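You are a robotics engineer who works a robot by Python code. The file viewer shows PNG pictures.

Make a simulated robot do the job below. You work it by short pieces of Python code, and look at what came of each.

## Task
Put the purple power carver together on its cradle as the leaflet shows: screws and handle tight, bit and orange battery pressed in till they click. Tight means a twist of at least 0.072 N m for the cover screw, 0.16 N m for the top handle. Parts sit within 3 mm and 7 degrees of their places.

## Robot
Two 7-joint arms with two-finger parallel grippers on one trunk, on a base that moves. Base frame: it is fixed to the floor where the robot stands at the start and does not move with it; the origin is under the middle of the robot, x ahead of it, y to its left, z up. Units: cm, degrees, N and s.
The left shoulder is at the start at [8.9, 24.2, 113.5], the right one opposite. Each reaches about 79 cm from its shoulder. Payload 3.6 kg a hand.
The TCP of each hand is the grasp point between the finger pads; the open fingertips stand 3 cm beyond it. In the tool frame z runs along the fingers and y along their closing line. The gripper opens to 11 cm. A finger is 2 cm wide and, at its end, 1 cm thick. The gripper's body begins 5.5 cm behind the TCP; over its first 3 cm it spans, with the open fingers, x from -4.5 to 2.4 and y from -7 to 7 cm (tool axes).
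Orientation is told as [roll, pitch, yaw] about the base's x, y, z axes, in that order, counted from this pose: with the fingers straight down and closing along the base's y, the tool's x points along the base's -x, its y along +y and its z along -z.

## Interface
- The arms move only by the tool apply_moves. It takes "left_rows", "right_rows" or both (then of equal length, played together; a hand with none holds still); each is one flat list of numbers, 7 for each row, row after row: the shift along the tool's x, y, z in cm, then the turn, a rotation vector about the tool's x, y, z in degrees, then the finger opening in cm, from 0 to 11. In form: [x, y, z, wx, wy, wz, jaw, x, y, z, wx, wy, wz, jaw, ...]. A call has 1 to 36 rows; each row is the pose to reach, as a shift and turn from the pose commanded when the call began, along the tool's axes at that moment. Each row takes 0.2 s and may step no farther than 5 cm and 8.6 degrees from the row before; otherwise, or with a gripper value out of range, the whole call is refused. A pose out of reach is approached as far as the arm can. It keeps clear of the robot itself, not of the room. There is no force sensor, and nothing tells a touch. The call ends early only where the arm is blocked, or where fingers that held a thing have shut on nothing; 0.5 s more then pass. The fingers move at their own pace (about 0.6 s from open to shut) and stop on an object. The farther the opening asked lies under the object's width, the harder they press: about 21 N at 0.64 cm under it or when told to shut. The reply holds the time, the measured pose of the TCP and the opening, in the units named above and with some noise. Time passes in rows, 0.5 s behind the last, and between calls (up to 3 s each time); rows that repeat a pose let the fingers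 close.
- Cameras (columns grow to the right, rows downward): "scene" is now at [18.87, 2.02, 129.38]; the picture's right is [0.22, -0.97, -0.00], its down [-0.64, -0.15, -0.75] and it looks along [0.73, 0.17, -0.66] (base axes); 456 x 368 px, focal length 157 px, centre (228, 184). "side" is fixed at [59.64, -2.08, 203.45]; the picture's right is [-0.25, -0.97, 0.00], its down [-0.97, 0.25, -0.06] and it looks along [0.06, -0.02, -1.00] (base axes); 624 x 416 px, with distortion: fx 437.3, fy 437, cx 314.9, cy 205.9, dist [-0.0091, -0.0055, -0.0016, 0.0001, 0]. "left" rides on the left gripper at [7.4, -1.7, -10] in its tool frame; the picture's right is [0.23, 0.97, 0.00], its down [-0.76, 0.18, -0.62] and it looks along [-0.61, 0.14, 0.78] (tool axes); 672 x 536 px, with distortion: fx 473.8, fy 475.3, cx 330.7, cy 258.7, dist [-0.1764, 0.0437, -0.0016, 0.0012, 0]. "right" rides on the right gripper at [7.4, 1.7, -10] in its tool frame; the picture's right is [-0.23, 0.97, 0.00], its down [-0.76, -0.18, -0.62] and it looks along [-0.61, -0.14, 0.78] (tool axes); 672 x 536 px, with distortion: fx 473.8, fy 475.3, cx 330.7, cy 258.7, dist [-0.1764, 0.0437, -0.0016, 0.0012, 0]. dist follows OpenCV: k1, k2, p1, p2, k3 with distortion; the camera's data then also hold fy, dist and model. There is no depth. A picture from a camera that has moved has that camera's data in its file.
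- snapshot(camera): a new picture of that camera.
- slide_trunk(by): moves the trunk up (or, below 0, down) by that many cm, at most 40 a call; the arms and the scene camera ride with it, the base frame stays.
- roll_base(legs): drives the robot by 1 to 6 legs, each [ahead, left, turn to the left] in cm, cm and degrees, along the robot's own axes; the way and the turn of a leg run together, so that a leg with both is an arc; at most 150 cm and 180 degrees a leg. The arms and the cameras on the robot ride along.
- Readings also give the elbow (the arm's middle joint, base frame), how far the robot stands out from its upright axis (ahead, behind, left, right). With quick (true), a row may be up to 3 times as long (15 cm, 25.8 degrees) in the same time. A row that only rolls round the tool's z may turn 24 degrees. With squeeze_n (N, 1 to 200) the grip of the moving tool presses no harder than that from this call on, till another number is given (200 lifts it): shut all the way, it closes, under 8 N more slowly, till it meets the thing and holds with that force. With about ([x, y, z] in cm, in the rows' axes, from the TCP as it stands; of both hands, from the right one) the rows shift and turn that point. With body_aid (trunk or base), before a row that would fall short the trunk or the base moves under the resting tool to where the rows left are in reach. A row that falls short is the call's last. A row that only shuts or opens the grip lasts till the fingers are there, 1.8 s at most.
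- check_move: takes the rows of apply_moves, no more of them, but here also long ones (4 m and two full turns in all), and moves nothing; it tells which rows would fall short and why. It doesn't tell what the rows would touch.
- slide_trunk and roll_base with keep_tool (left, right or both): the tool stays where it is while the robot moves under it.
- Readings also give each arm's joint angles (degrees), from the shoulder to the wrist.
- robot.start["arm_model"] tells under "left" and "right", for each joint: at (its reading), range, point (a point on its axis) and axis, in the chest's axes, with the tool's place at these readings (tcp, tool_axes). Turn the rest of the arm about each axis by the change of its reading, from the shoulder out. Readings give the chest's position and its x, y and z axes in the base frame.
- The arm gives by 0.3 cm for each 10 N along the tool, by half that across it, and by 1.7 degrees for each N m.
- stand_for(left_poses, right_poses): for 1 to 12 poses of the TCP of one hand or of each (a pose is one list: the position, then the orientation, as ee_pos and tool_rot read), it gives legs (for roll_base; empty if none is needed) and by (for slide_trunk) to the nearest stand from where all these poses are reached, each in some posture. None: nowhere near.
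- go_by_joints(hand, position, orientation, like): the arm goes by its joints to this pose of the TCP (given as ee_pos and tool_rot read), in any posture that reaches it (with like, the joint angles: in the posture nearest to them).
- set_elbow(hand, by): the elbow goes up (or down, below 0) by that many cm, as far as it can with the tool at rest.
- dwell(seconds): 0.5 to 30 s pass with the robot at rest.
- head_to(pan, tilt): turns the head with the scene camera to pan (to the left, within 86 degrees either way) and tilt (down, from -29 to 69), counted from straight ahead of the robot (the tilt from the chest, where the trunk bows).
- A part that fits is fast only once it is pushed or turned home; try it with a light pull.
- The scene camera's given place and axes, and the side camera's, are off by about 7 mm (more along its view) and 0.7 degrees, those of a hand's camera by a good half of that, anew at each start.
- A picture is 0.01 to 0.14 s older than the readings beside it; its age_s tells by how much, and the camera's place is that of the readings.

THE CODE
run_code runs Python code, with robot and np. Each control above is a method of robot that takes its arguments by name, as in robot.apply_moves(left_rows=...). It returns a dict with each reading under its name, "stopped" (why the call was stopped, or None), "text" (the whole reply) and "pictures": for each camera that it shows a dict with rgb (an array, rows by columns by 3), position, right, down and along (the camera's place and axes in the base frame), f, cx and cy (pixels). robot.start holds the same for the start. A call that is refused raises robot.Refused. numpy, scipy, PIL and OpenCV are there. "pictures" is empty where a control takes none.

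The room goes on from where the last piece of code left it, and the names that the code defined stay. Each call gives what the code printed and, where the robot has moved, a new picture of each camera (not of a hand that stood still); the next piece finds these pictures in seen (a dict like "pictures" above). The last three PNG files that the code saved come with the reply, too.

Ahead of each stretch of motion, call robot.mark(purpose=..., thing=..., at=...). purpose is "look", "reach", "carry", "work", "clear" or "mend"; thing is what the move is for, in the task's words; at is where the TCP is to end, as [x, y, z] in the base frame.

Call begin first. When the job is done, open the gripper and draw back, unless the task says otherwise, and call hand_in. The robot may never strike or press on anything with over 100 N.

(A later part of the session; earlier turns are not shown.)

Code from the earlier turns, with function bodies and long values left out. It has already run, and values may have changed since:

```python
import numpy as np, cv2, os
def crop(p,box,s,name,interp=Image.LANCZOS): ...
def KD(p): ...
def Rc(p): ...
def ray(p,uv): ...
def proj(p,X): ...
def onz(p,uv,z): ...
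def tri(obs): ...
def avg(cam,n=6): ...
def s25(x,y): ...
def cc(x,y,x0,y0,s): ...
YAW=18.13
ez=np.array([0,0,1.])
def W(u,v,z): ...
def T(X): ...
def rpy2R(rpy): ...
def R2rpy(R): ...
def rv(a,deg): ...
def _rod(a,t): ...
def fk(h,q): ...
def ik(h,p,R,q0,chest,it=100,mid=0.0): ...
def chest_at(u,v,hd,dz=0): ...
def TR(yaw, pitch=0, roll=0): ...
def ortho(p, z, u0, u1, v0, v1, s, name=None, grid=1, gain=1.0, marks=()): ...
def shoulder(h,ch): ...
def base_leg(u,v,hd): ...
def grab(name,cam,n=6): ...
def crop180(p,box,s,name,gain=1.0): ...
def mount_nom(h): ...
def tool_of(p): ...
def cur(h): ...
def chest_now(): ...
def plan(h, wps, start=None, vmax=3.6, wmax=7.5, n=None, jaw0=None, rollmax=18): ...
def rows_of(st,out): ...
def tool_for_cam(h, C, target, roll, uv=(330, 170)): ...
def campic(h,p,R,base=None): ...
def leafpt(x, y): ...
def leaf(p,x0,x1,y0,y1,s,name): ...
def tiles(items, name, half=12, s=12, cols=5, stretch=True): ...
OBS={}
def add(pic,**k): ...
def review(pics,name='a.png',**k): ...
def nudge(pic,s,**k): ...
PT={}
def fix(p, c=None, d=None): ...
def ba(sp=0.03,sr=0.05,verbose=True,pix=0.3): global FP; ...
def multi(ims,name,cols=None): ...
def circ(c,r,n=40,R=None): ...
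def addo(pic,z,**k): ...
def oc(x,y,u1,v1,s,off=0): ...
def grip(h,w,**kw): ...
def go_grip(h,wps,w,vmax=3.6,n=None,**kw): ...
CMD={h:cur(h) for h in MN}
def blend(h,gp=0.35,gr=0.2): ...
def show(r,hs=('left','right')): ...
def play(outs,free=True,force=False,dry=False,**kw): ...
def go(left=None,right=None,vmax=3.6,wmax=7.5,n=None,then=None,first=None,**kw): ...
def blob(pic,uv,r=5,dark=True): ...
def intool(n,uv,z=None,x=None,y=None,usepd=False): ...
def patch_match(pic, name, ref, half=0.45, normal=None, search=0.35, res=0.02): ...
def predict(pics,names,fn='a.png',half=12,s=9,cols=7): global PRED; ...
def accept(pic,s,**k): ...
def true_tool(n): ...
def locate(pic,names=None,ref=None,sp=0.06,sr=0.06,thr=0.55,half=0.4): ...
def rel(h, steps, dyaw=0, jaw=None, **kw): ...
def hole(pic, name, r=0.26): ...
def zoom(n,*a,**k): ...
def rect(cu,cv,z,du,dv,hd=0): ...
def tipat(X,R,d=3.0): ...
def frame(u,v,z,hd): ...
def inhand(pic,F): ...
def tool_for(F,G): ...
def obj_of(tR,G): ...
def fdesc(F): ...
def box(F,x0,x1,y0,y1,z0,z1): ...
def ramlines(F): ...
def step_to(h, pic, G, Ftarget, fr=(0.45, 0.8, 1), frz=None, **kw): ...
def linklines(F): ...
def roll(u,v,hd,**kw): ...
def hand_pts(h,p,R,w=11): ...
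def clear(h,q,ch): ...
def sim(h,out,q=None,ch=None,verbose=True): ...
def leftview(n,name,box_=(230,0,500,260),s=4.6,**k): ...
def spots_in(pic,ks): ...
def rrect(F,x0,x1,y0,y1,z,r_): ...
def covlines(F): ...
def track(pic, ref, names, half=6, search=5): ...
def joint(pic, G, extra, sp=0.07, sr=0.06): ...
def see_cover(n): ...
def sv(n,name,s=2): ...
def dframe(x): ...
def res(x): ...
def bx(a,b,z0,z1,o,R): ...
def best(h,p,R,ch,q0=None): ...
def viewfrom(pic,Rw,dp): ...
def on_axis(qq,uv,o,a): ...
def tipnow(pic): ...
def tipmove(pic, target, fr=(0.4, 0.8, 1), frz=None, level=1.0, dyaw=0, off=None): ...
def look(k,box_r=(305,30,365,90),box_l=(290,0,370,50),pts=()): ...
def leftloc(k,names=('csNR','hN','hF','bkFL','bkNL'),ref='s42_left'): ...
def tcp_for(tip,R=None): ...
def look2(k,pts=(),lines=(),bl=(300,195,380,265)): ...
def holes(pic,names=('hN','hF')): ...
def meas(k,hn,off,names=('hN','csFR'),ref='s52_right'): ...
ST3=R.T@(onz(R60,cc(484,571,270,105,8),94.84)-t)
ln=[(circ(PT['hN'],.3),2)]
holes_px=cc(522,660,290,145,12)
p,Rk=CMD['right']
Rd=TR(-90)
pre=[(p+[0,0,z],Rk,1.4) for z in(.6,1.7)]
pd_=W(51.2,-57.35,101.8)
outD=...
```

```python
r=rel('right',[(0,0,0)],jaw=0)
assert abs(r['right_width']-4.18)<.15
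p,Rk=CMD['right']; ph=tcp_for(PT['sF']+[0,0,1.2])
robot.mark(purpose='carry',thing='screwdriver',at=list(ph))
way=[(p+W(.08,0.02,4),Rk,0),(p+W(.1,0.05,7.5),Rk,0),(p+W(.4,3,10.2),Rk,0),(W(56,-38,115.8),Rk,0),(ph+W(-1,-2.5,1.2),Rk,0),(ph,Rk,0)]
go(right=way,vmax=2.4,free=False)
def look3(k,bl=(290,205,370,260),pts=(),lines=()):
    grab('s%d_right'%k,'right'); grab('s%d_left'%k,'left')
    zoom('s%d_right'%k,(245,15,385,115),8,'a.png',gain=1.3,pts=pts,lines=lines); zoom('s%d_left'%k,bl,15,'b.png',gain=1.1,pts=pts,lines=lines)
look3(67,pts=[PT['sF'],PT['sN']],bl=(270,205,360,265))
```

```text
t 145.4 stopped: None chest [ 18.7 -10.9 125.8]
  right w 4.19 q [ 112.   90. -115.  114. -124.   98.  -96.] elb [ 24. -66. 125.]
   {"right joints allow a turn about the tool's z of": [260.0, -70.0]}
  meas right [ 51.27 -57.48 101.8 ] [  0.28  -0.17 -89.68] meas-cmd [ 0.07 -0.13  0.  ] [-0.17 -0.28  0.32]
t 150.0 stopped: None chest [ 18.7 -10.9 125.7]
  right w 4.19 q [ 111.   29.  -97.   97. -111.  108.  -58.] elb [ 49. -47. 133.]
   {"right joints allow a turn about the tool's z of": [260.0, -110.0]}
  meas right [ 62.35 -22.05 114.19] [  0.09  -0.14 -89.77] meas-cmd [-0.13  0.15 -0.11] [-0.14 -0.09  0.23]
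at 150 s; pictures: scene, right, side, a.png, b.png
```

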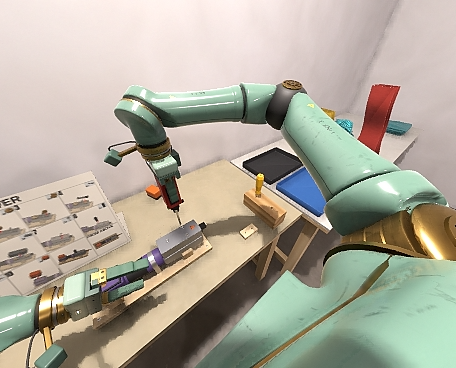

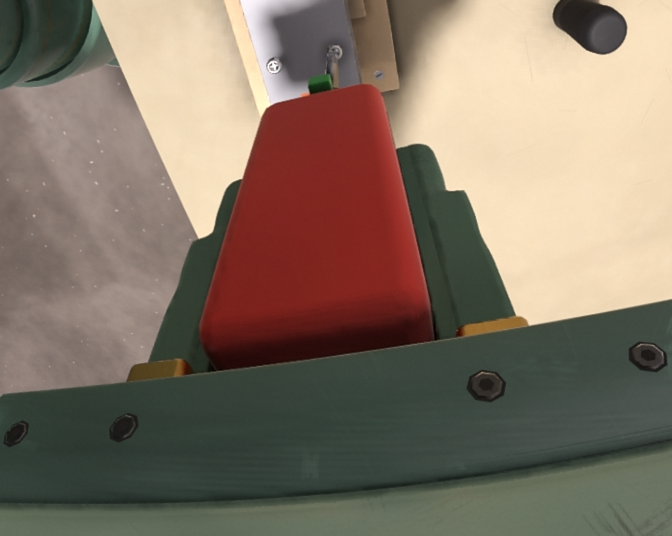

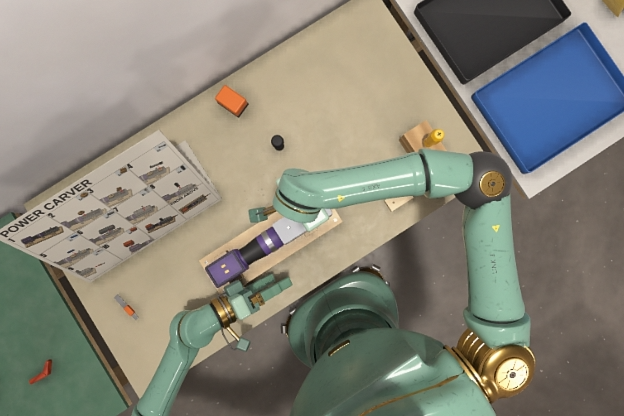

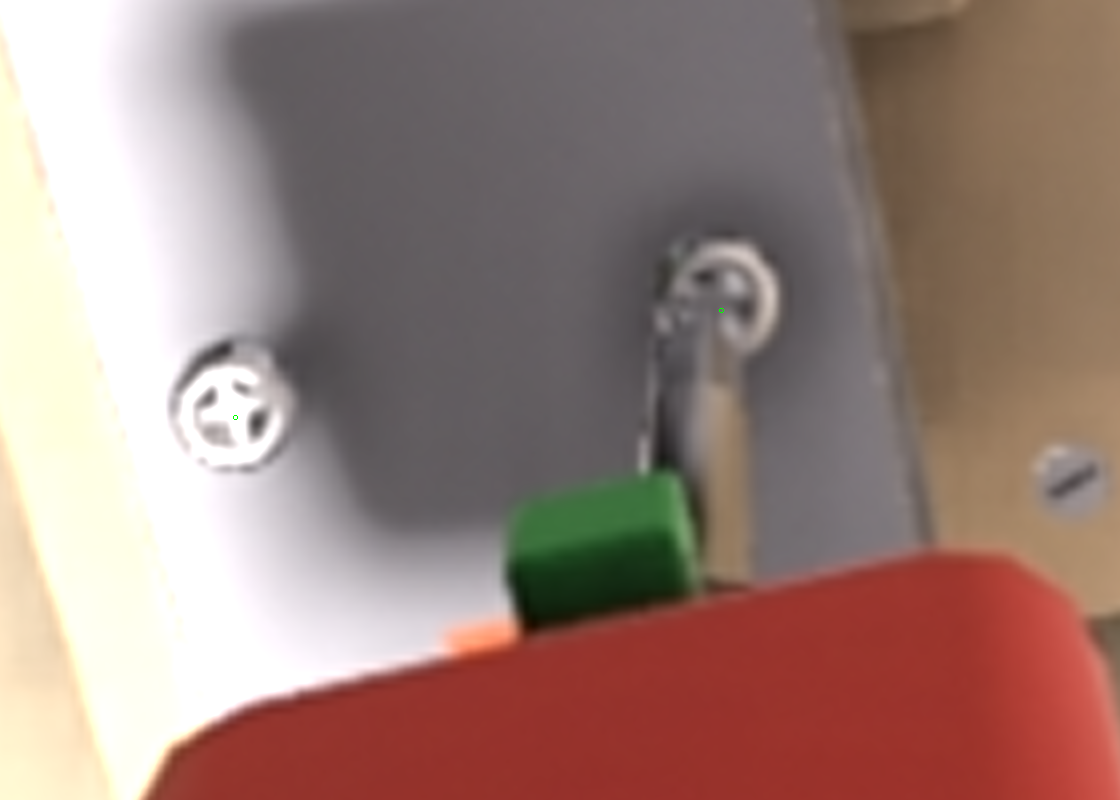

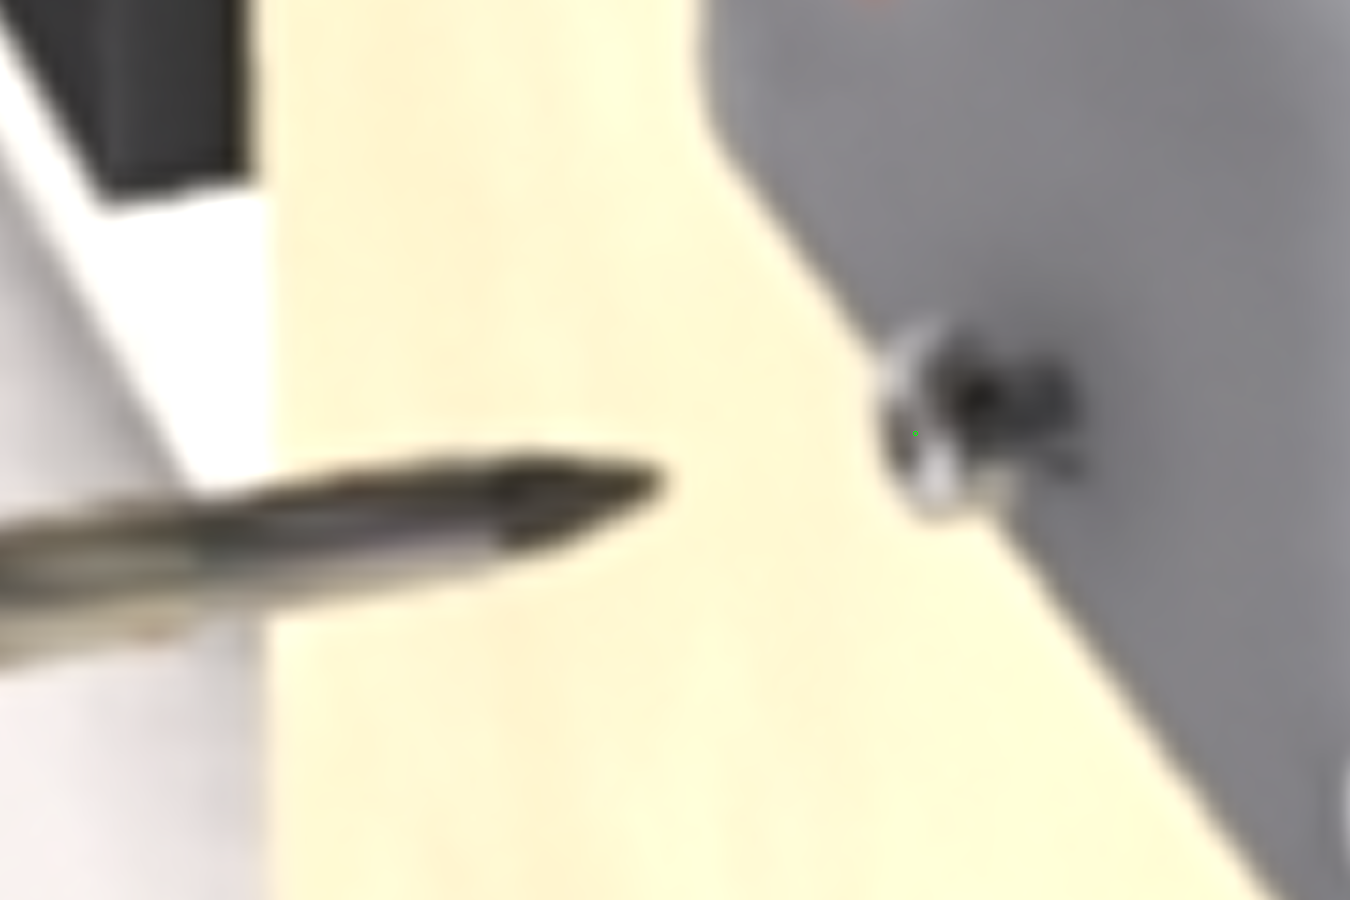

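```python
add('s67_right',sF=cc(722,298,245,15,8),sN=cc(231,417,245,15,8),csFR=cc(1073,484,245,15,8))
locate('s67_right'); L67=leftloc(67,('csNR','bkFL','stFL')); R67=fix('s67_right'); t,R=true_tool('s67_right')
add('s67_left',sF=cc(905,432,270,205,15)); locate('s67_left'); L67=fix('s67_left')
X,e=tri([(L67,cc(172,571,270,205,15)),(R67,cc(699,430,245,15,8))]); print('step',T(X),e,R.T@(X-t))
Xt=on_axis(L67,cc(668,481,270,205,15),X,R[:,2]); print('tip',T(Xt),R.T@(Xt-t),T(Xt-PT['sF']))
print('body bottom edge',[intool('s67_right',cc(*k,245,15,8),z=5.7).round(2) for k in [(300,693),(900,558)]])
```

```text
located s67_right [ 62.359 -22.077 114.192] [  0.13  -0.15 -89.77] res {'sF': 1.2, 'sN': 0.5, 'csFR': 0.6}
  located s67_left [ 51.665  -5.762 102.254] [-67.84  -8.67  -8.31] res {'csNR': 0.3, 'bkFL': 0.2, 'stFL': 0.3}
  located s67_left [ 51.667  -5.762 102.24 ] [-67.86  -8.66  -8.31] res {'csNR': 0.3, 'bkFL': 0.2, 'stFL': 0.3, 'sF': 0.1}
step [ 62.435 -21.888  99.293] [array([-0. , -0.1]), array([ 0. , -0.1])] [ 0.227  0.043 14.899]
tip [ 62.436 -21.897  96.899] [ 0.225  0.039 17.292] [-0.094  0.198  1.271]
body bottom edge [array([ 2.18, -1.24,  5.7 ]), array([2.19, 1.36, 5.7 ])]
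at 150 s; pictures: none, as the robot has not moved
```

```python
TIP=R.T@(Xt-t)
X,e=tri([(L67,OBS[('s67_left','sF')]),(R67,OBS[('s67_right','sF')])]); print(T(X),e); PT['sF']=X
robot.mark(purpose='reach',thing='cover screw',at=list(tcp_for(PT['sF']-[0,0,.25])))
tipmove('s67_right',PT['sF']+W(-.02,.03,0.25),fr=(.7,1,1),frz=(.35,.8,1),level=0)
def meas3(k,target,names=('sN','csFR'),ref='s67_right',bl=(290,205,370,260)):
    grab('s%d_right'%k,'right'); grab('s%d_left'%k,'left')
    t,R=locate('s%d_right'%k,list(names),ref); X=t+R@TIP; print('  tip-target',T(X-target).round(3),'tip z',X[2].round(3)); leftloc(k,('csNR','bkFL','stFL'))
    ln=[(np.array([X-R[:,2]*3,X]),1)]
    zoom('s%d_right'%k,(300,25,370,85),15,'a.png',gain=1.4,pts=[target]); zoom('s%d_left'%k,bl,15,'b.png',gain=1.1,pts=[target],lines=ln); return X
meas3(68,PT['sF'])
```

```text
[ 62.545 -22.061  95.637] [array([0.2, 0.4]), array([-0.4,  0.5])]
  tip step [ 0.089 -0.134 -1.012] level [ 0.  0. -0.]
t 151.1 stopped: None chest [ 18.7 -10.9 125.7]
  right w 4.19 q [ 110.   30.  -97.   98. -112.  107.  -57.] elb [ 49. -48. 132.]
   {"right joints allow a turn about the tool's z of": [260.0, -110.0]}
  meas right [ 62.43 -22.14 113.11] [  0.22  -0.1  -89.63] meas-cmd [-0.14  0.19 -0.18] [-0.1  -0.22  0.37]
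  located s68_right [ 62.431 -22.265 113.186] [  0.23  -0.18 -89.63] res {'sN': 0.1, 'csFR': 0.3}
  tip-target [-0.006 -0.032  0.256] tip z 95.894
  located s68_left [ 51.668  -5.748 102.244] [-67.85  -8.66  -8.32] res {'csNR': 0.3, 'bkFL': 0.1, 'stFL': 0.3}
at 151 s; pictures: scene, right, side, a.png, b.png
```

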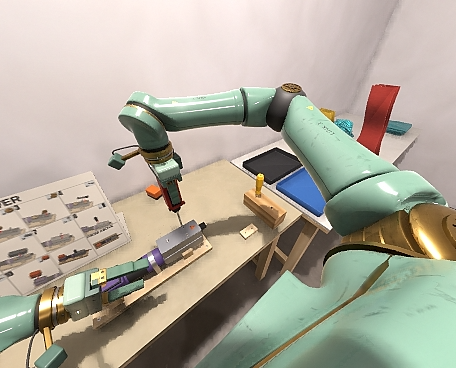

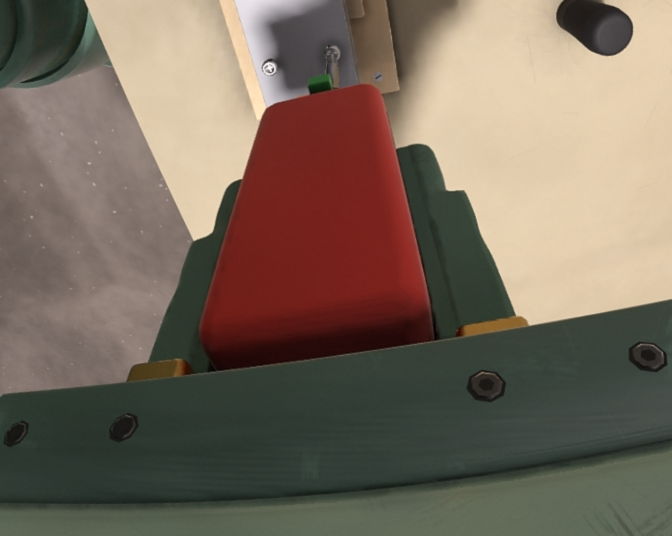

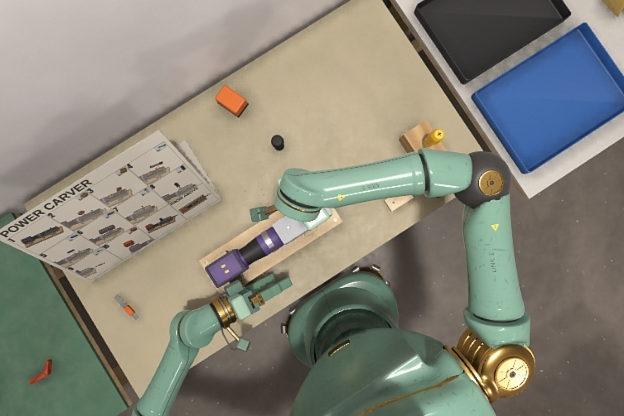

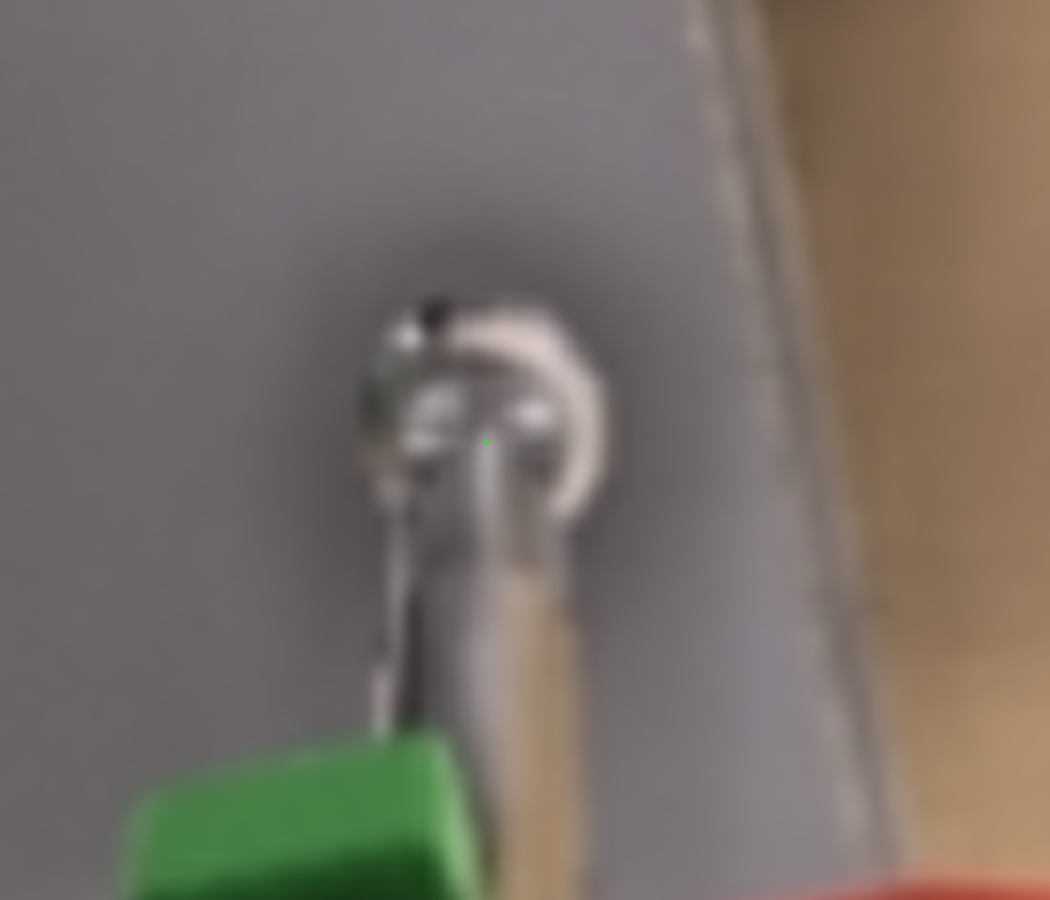

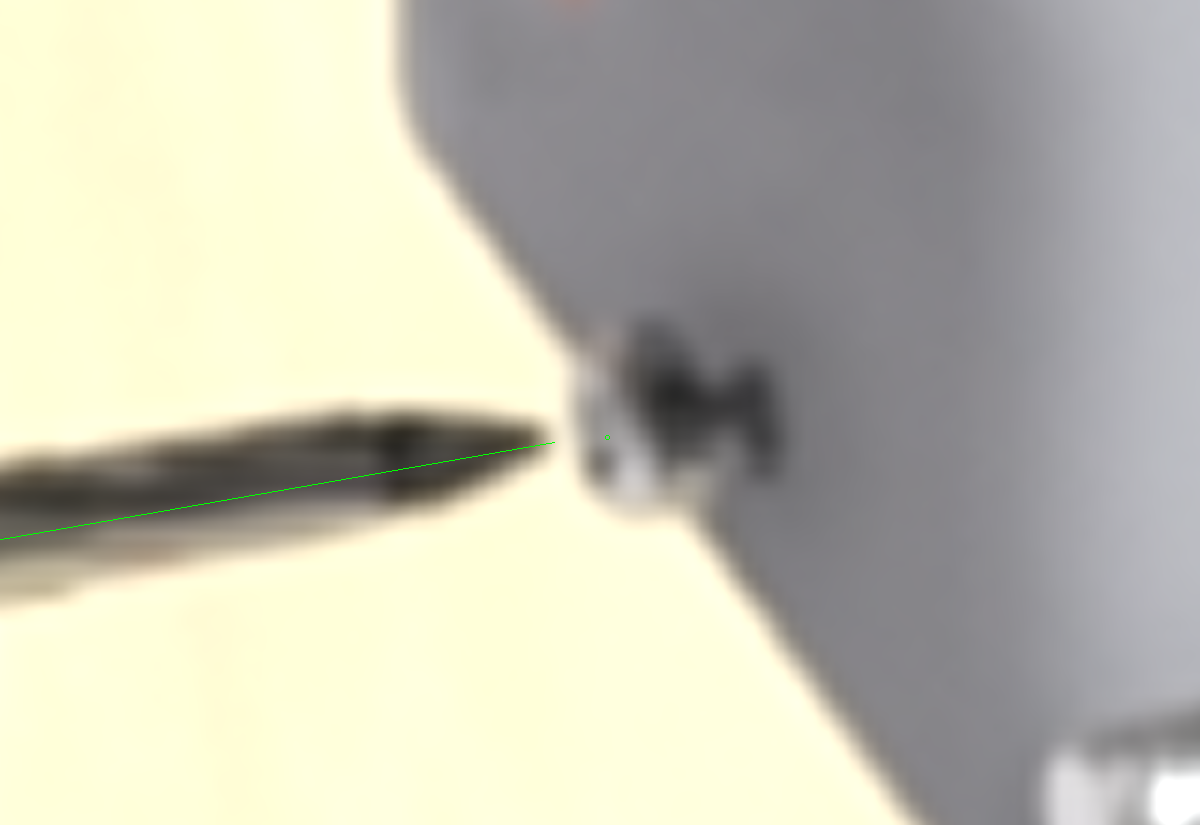

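```python
robot.mark(purpose='work',thing='cover screw',at=list(tcp_for(PT['sF']-[0,0,.66])))
Z0=CMD['right'][0][2]-(95.894)   # commanded z minus tip z when free
rel('right',[(0,0,-.25),(0,0,-.5),(0,0,-.7),(0,0,-.83),(0,0,-.87),(0,0,-.91)])
X=meas3(69,PT['sF']); print('press cm',X[2]-(CMD['right'][0][2]-Z0))
```

```text
t 152.4 stopped: None chest [ 18.7 -10.9 125.8]
  right w 4.19 q [ 109.   30.  -98.   98. -112.  107.  -57.] elb [ 49. -48. 132.]
   {"right joints allow a turn about the tool's z of": [250.0, -110.0]}
  meas right [ 62.49 -22.18 112.65] [  0.2   -0.24 -89.73] meas-cmd [-0.08  0.15  0.28] [-0.24 -0.2   0.27]
  located s69_right [ 62.468 -22.199 112.592] [  0.18  -0.28 -89.74] res {'sN': 0.0, 'csFR': 0.1}
  tip-target [ 0.017  0.002 -0.338] tip z 95.299
  located s69_left [ 51.629  -5.746 102.258] [-67.85  -8.68  -8.31] res {'csNR': 0.3, 'bkFL': 0.1, 'stFL': 0.3}
press cm 0.315366661707003
at 160 s; pictures: scene, right, side, a.png, b.png
```

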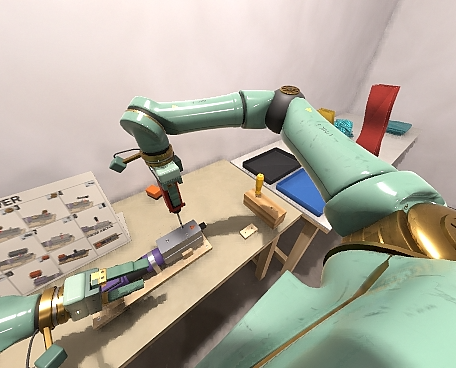

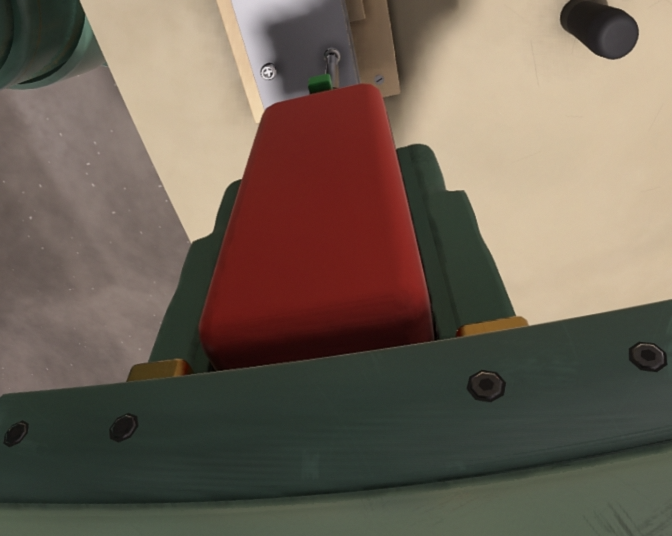

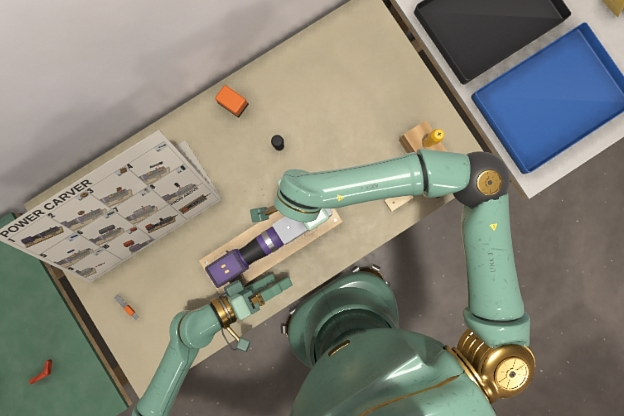

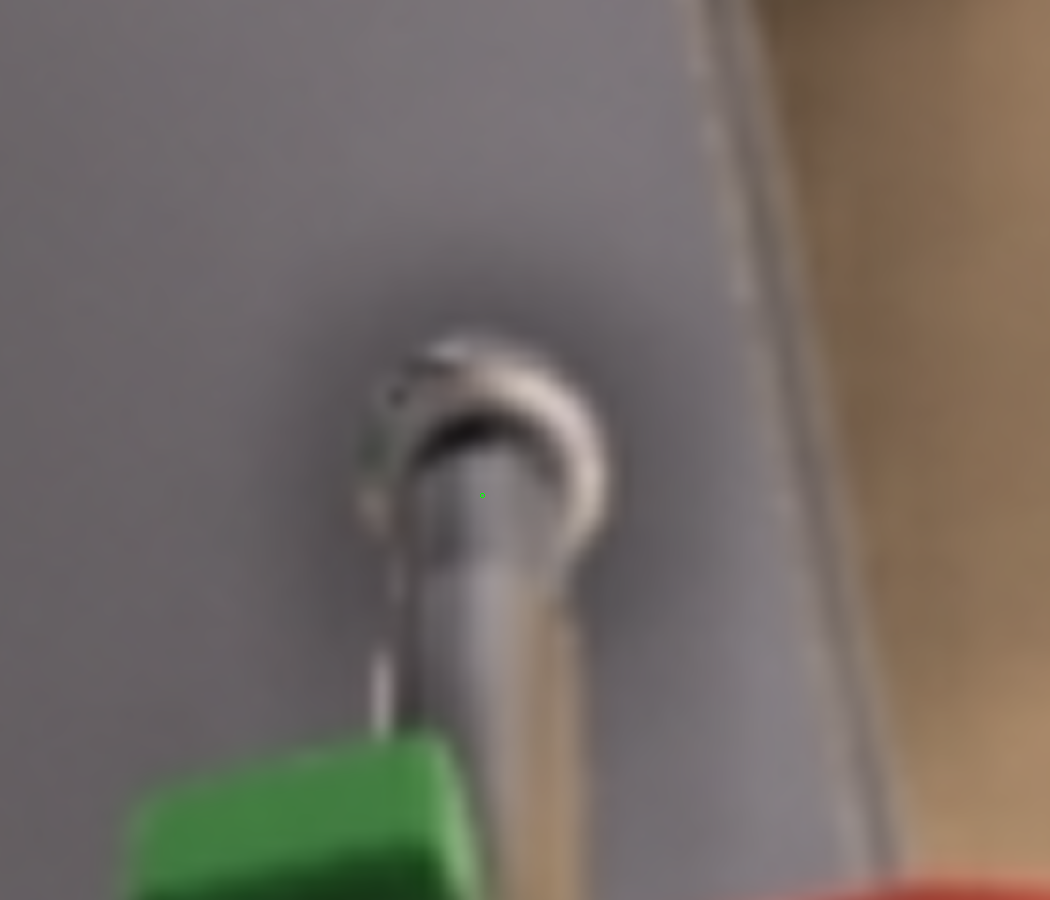

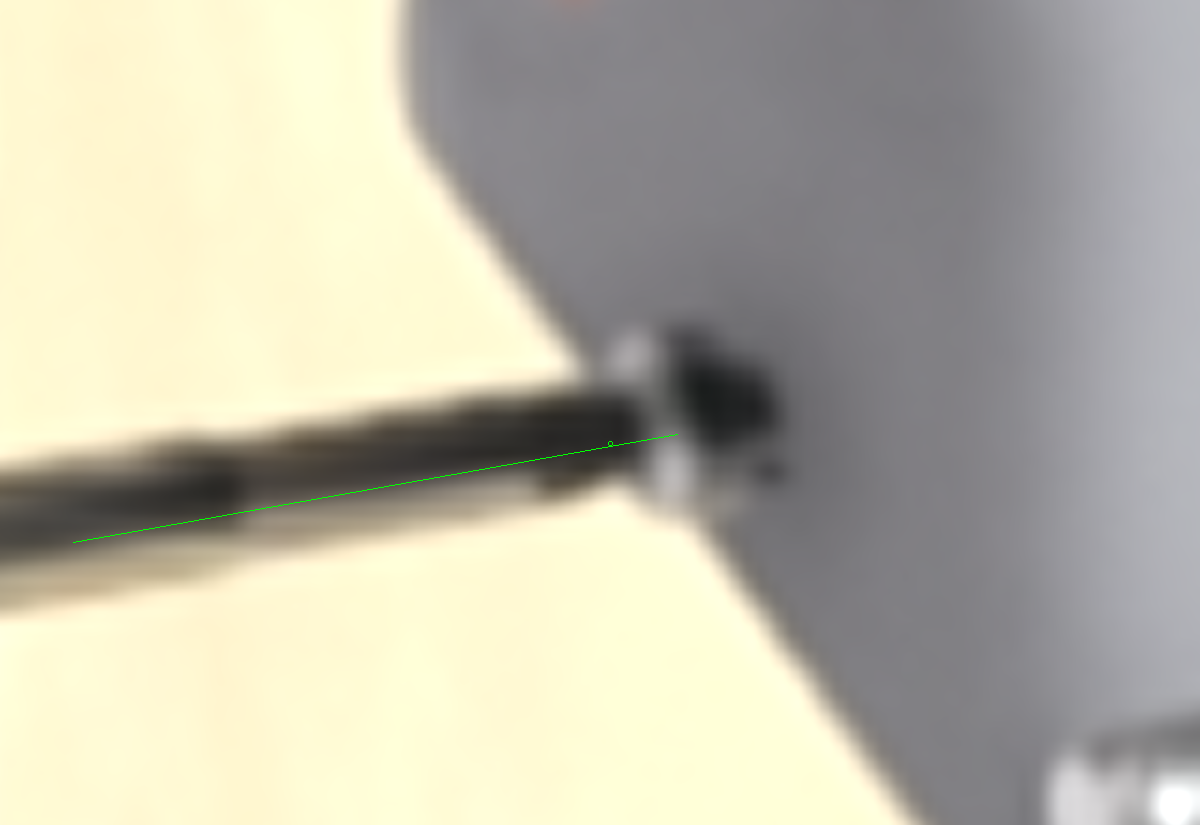

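```python
def meas3(k,target,names=('sN','csFR'),ref='s67_right',bl=(290,205,370,260),n=2):
    grab('s%d_right'%k,'right',n); grab('s%d_left'%k,'left',n)
    t,R=locate('s%d_right'%k,list(names),ref); X=t+R@TIP; print('  tip-target',T(X-target).round(3),'tip z',X[2].round(3)); leftloc(k,('csNR','bkFL','stFL'))
    ln=[(np.array([X-R[:,2]*3,X]),1)]
    zoom('s%d_right'%k,(300,25,370,100),13,'a.png',gain=1.4,pts=[target]); zoom('s%d_left'%k,bl,15,'b.png',gain=1.1,pts=[target],lines=ln); return X
X=meas3(70,PT['sF']); print('press cm',X[2]-(CMD['right'][0][2]-Z0))
```

```text
located s70_right [ 62.448 -22.246 112.429] [  0.19  -0.2  -89.65] res {'sN': 0.1, 'csFR': 0.1}
  tip-target [-0.002 -0.019 -0.501] tip z 95.136
  located s70_left [ 51.641  -5.749 102.255] [-67.85  -8.68  -8.31] res {'csNR': 0.3, 'bkFL': 0.1, 'stFL': 0.3}
press cm 0.1523244206741765
at 160 s; pictures: a.png, b.png
```

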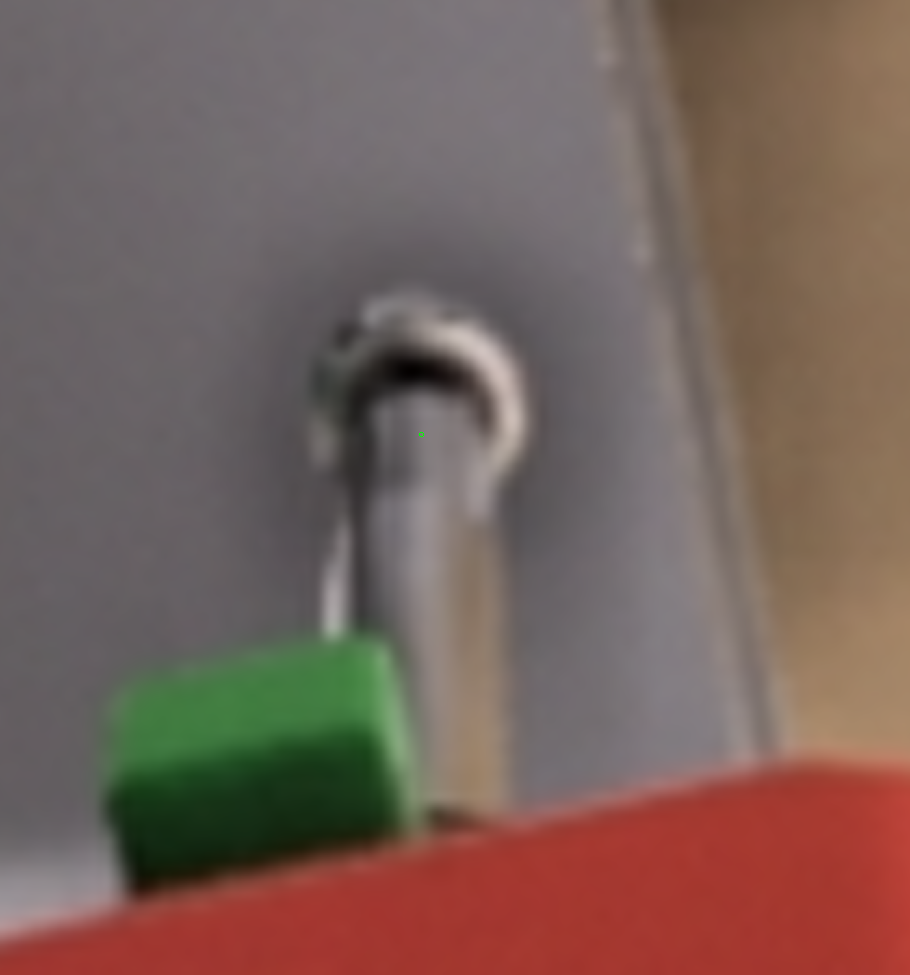

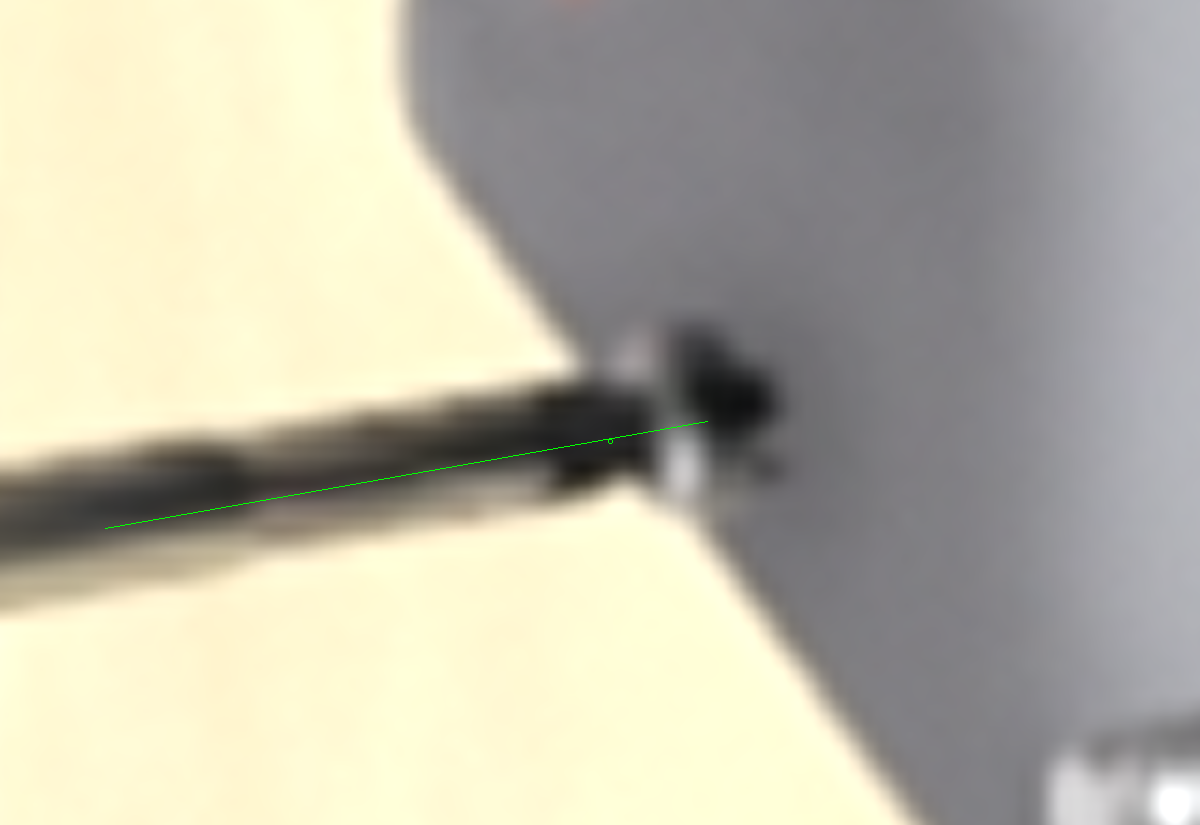

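```python
rel('right',[(0,0,-.15),(0,0,-.26)]+[(0,0,-.26-.02*i) for i in range(1,12)])
for i in range(5):
    k=710+i; grab('s%d_right'%k,'right',1); t,R=locate('s%d_right'%k,['sN','csFR'],'s67_right'); print('tip z',(t+R@TIP)[2].round(3))
X=meas3(71,PT['sF']); print('press cm',X[2]-(CMD['right'][0][2]-Z0))
multi([zoom('s%d_right'%k,(305,40,350,100),8,None,gain=1.4) for k in(710,711,712,713,714,71)],'c.png',3)
```

```text
t 162.9 stopped: None chest [ 18.6 -10.9 125.8]
  right w 4.19 q [ 109.   30.  -98.   98. -112.  106.  -56.] elb [ 49. -48. 132.]
   {"right joints allow a turn about the tool's z of": [250.0, -120.0]}
  meas right [ 62.49 -22.22 112.23] [  0.21  -0.35 -89.63] meas-cmd [-0.08  0.11  0.33] [-0.35 -0.22  0.37]
  located s710_right [ 62.443 -22.213 112.205] [  0.24  -0.29 -89.31] res {'sN': 0.2, 'csFR': 0.2}
tip z 94.912
  located s711_right [ 62.443 -22.184 112.21 ] [  0.23  -0.38 -89.25] res {'sN': 0.2, 'csFR': 0.2}
tip z 94.916
  located s712_right [ 62.443 -22.184 112.21 ] [  0.23  -0.38 -89.25] res {'sN': 0.2, 'csFR': 0.2}
tip z 94.916
  located s713_right [ 62.443 -22.184 112.21 ] [  0.23  -0.38 -89.25] res {'sN': 0.2, 'csFR': 0.2}
tip z 94.916
  located s714_right [ 62.443 -22.184 112.21 ] [  0.23  -0.38 -89.25] res {'sN': 0.2, 'csFR': 0.2}
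tip z 94.916
  located s71_right [ 62.443 -22.184 112.21 ] [  0.23  -0.38 -89.25] res {'sN': 0.2, 'csFR': 0.2}
  tip-target [ 0.004 -0.012 -0.721] tip z 94.916
  located s71_left [ 51.605  -5.724 102.268] [-67.86  -8.7   -8.3 ] res {'csNR': 0.3, 'bkFL': 0.2, 'stFL': 0.3}
press cm 0.4124591296870648
at 164 s; pictures: scene, side, a.png, b.png, c.png
```

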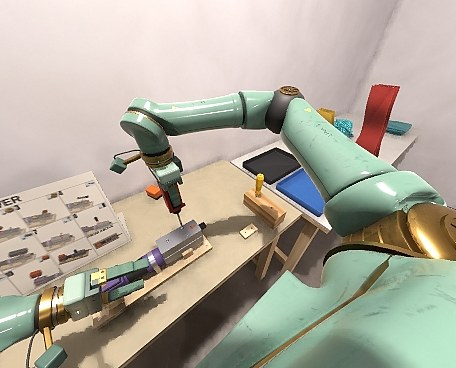

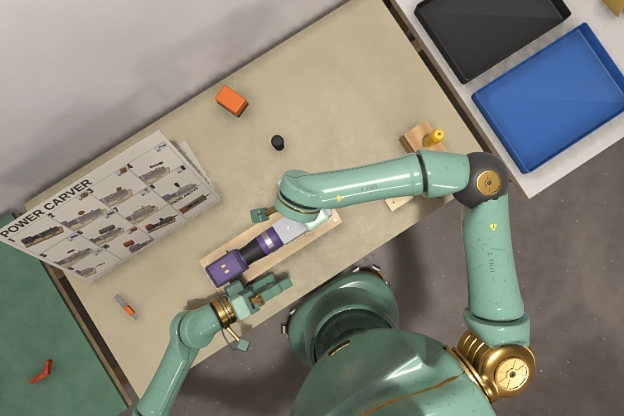

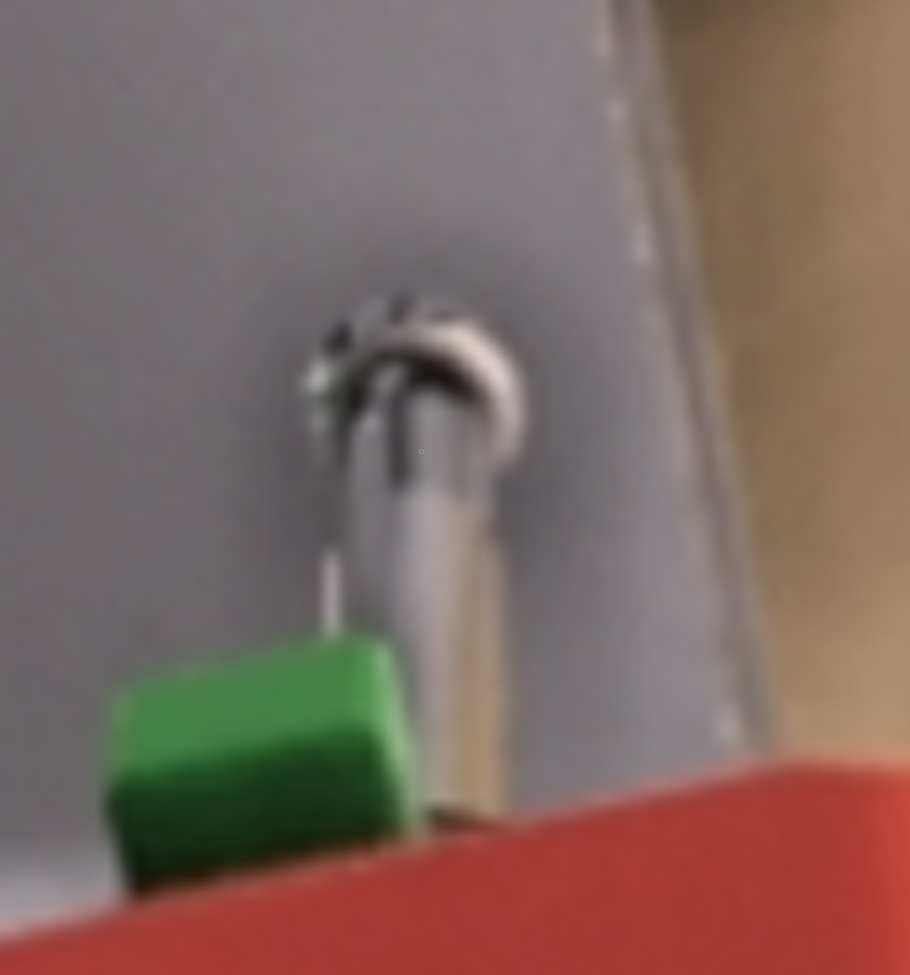

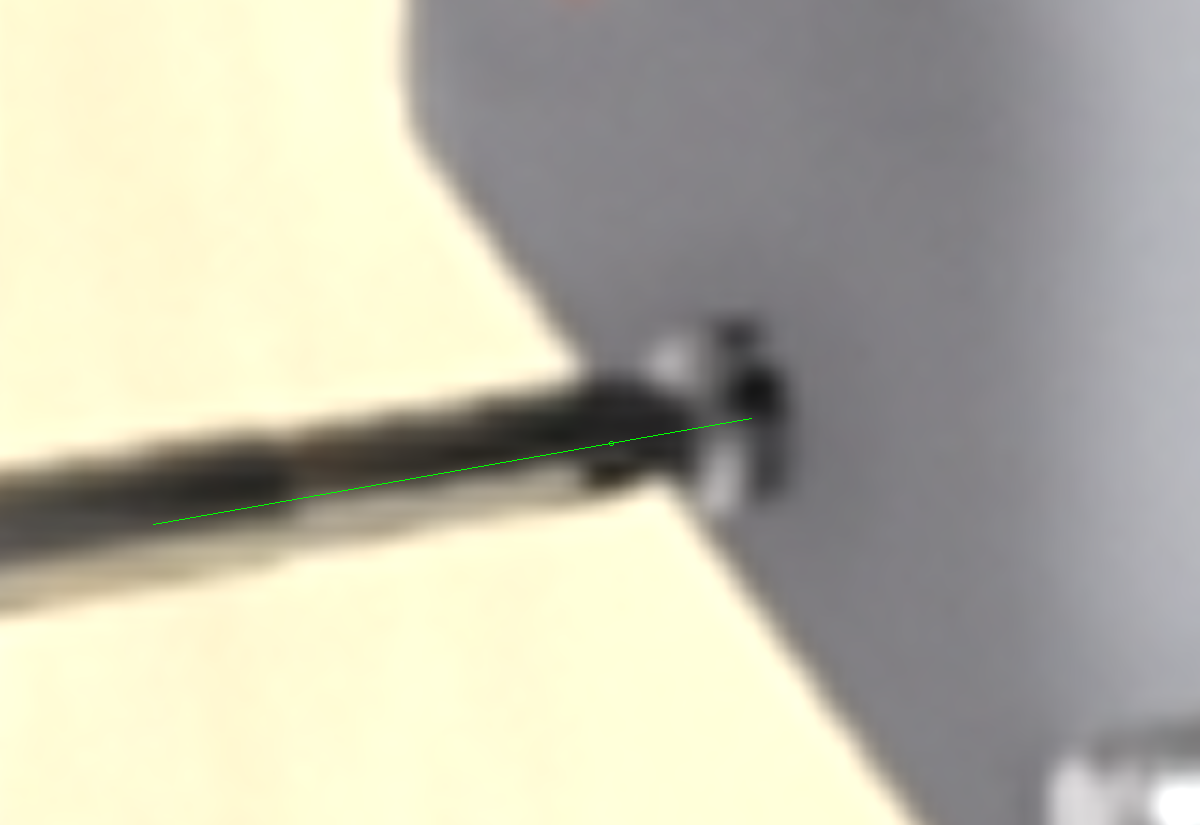

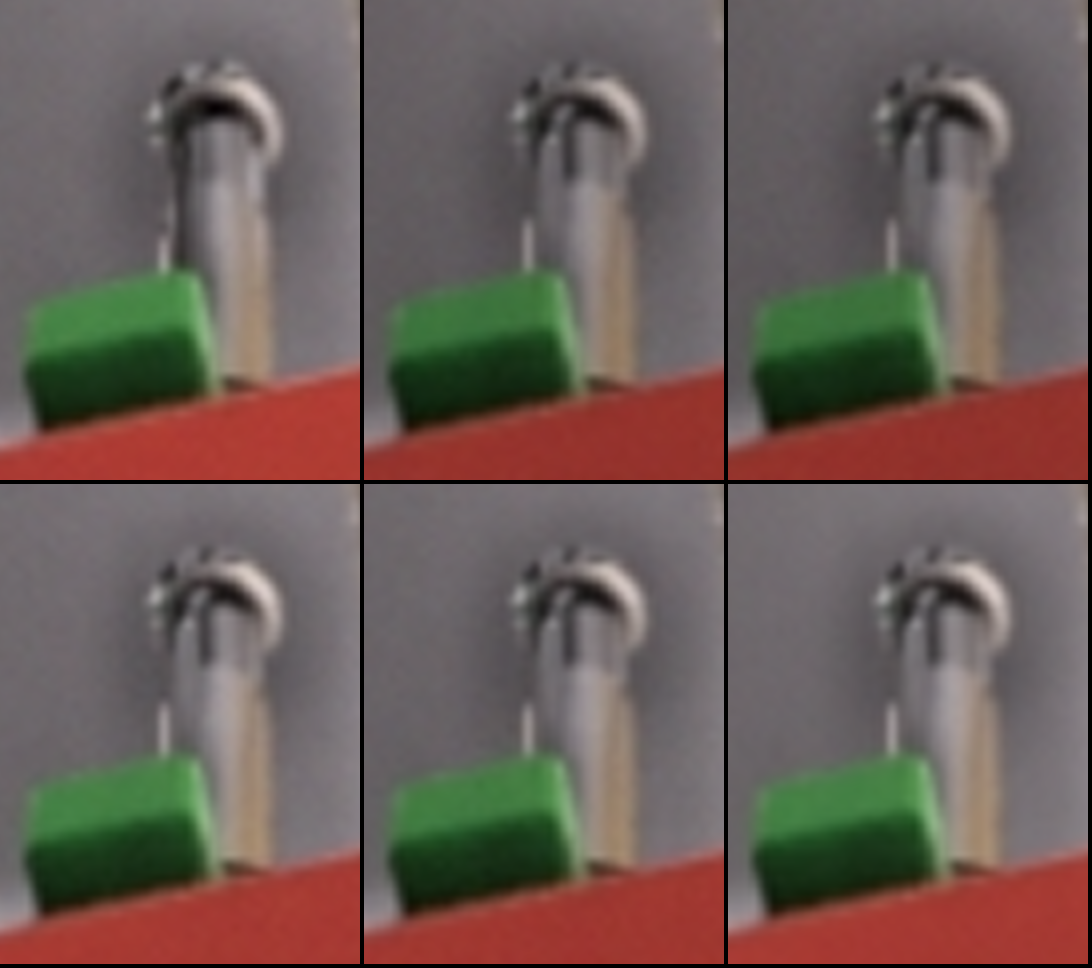

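```python
PT['sN']=(PT['sN']+onz(R67,OBS[('s67_right','sN')],95.63))/2; print(T(PT['sN']))
d=T(PT['sN']-PT['sF']); up=0.41+(95.63+0.3-94.916)
robot.mark(purpose='reach',thing='cover screw',at=list(tcp_for(PT['sN']-[0,0,.25])))
rel('right',[(0,0,.5),(0,0,1.2),(d[0]*.1,d[1]*.1,up+.5),(d[0]*.45,d[1]*.45,up+.8),(d[0]*.85,d[1]*.85,up+.7),(d[0],d[1],up+.3),(d[0],d[1],up)])
PT['sFd']=W(62.53,-22.07,95.19)
X=meas3(72,PT['sN'],names=('csFR',),bl=(290,158,370,213),n=4)
zoom('s72_right',(230,10,450,120),6,'c.png',pts=[PT['csFR'],PT['csNR'],PT['sFd']])
```

```text
[ 58.819 -22.073  95.628]
t 165.7 stopped: None chest [ 18.7 -10.8 125.7]
  right w 4.19 q [ 110.   32.  -96.  107. -112.  108.  -50.] elb [ 48. -49. 132.]
   {"right joints allow a turn about the tool's z of": [250.0, -120.0]}
  meas right [ 58.72 -22.38 113.31] [ -0.01  -0.1  -89.77] meas-cmd [-0.12 -0.04 -0.01] [-0.1   0.01  0.23]
  located s72_right [ 58.73  -22.311 113.285] [ -0.01  -0.05 -89.77] res {'csFR': 0.1}
  tip-target [-0.053 -0.031  0.365] tip z 95.993
  located s72_left [ 51.652  -5.738 102.249] [-67.86  -8.66  -8.31] res {'csNR': 0.2, 'bkFL': 0.1, 'stFL': 0.2}
at 166 s; pictures: scene, right, side, a.png, b.png, c.png
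```

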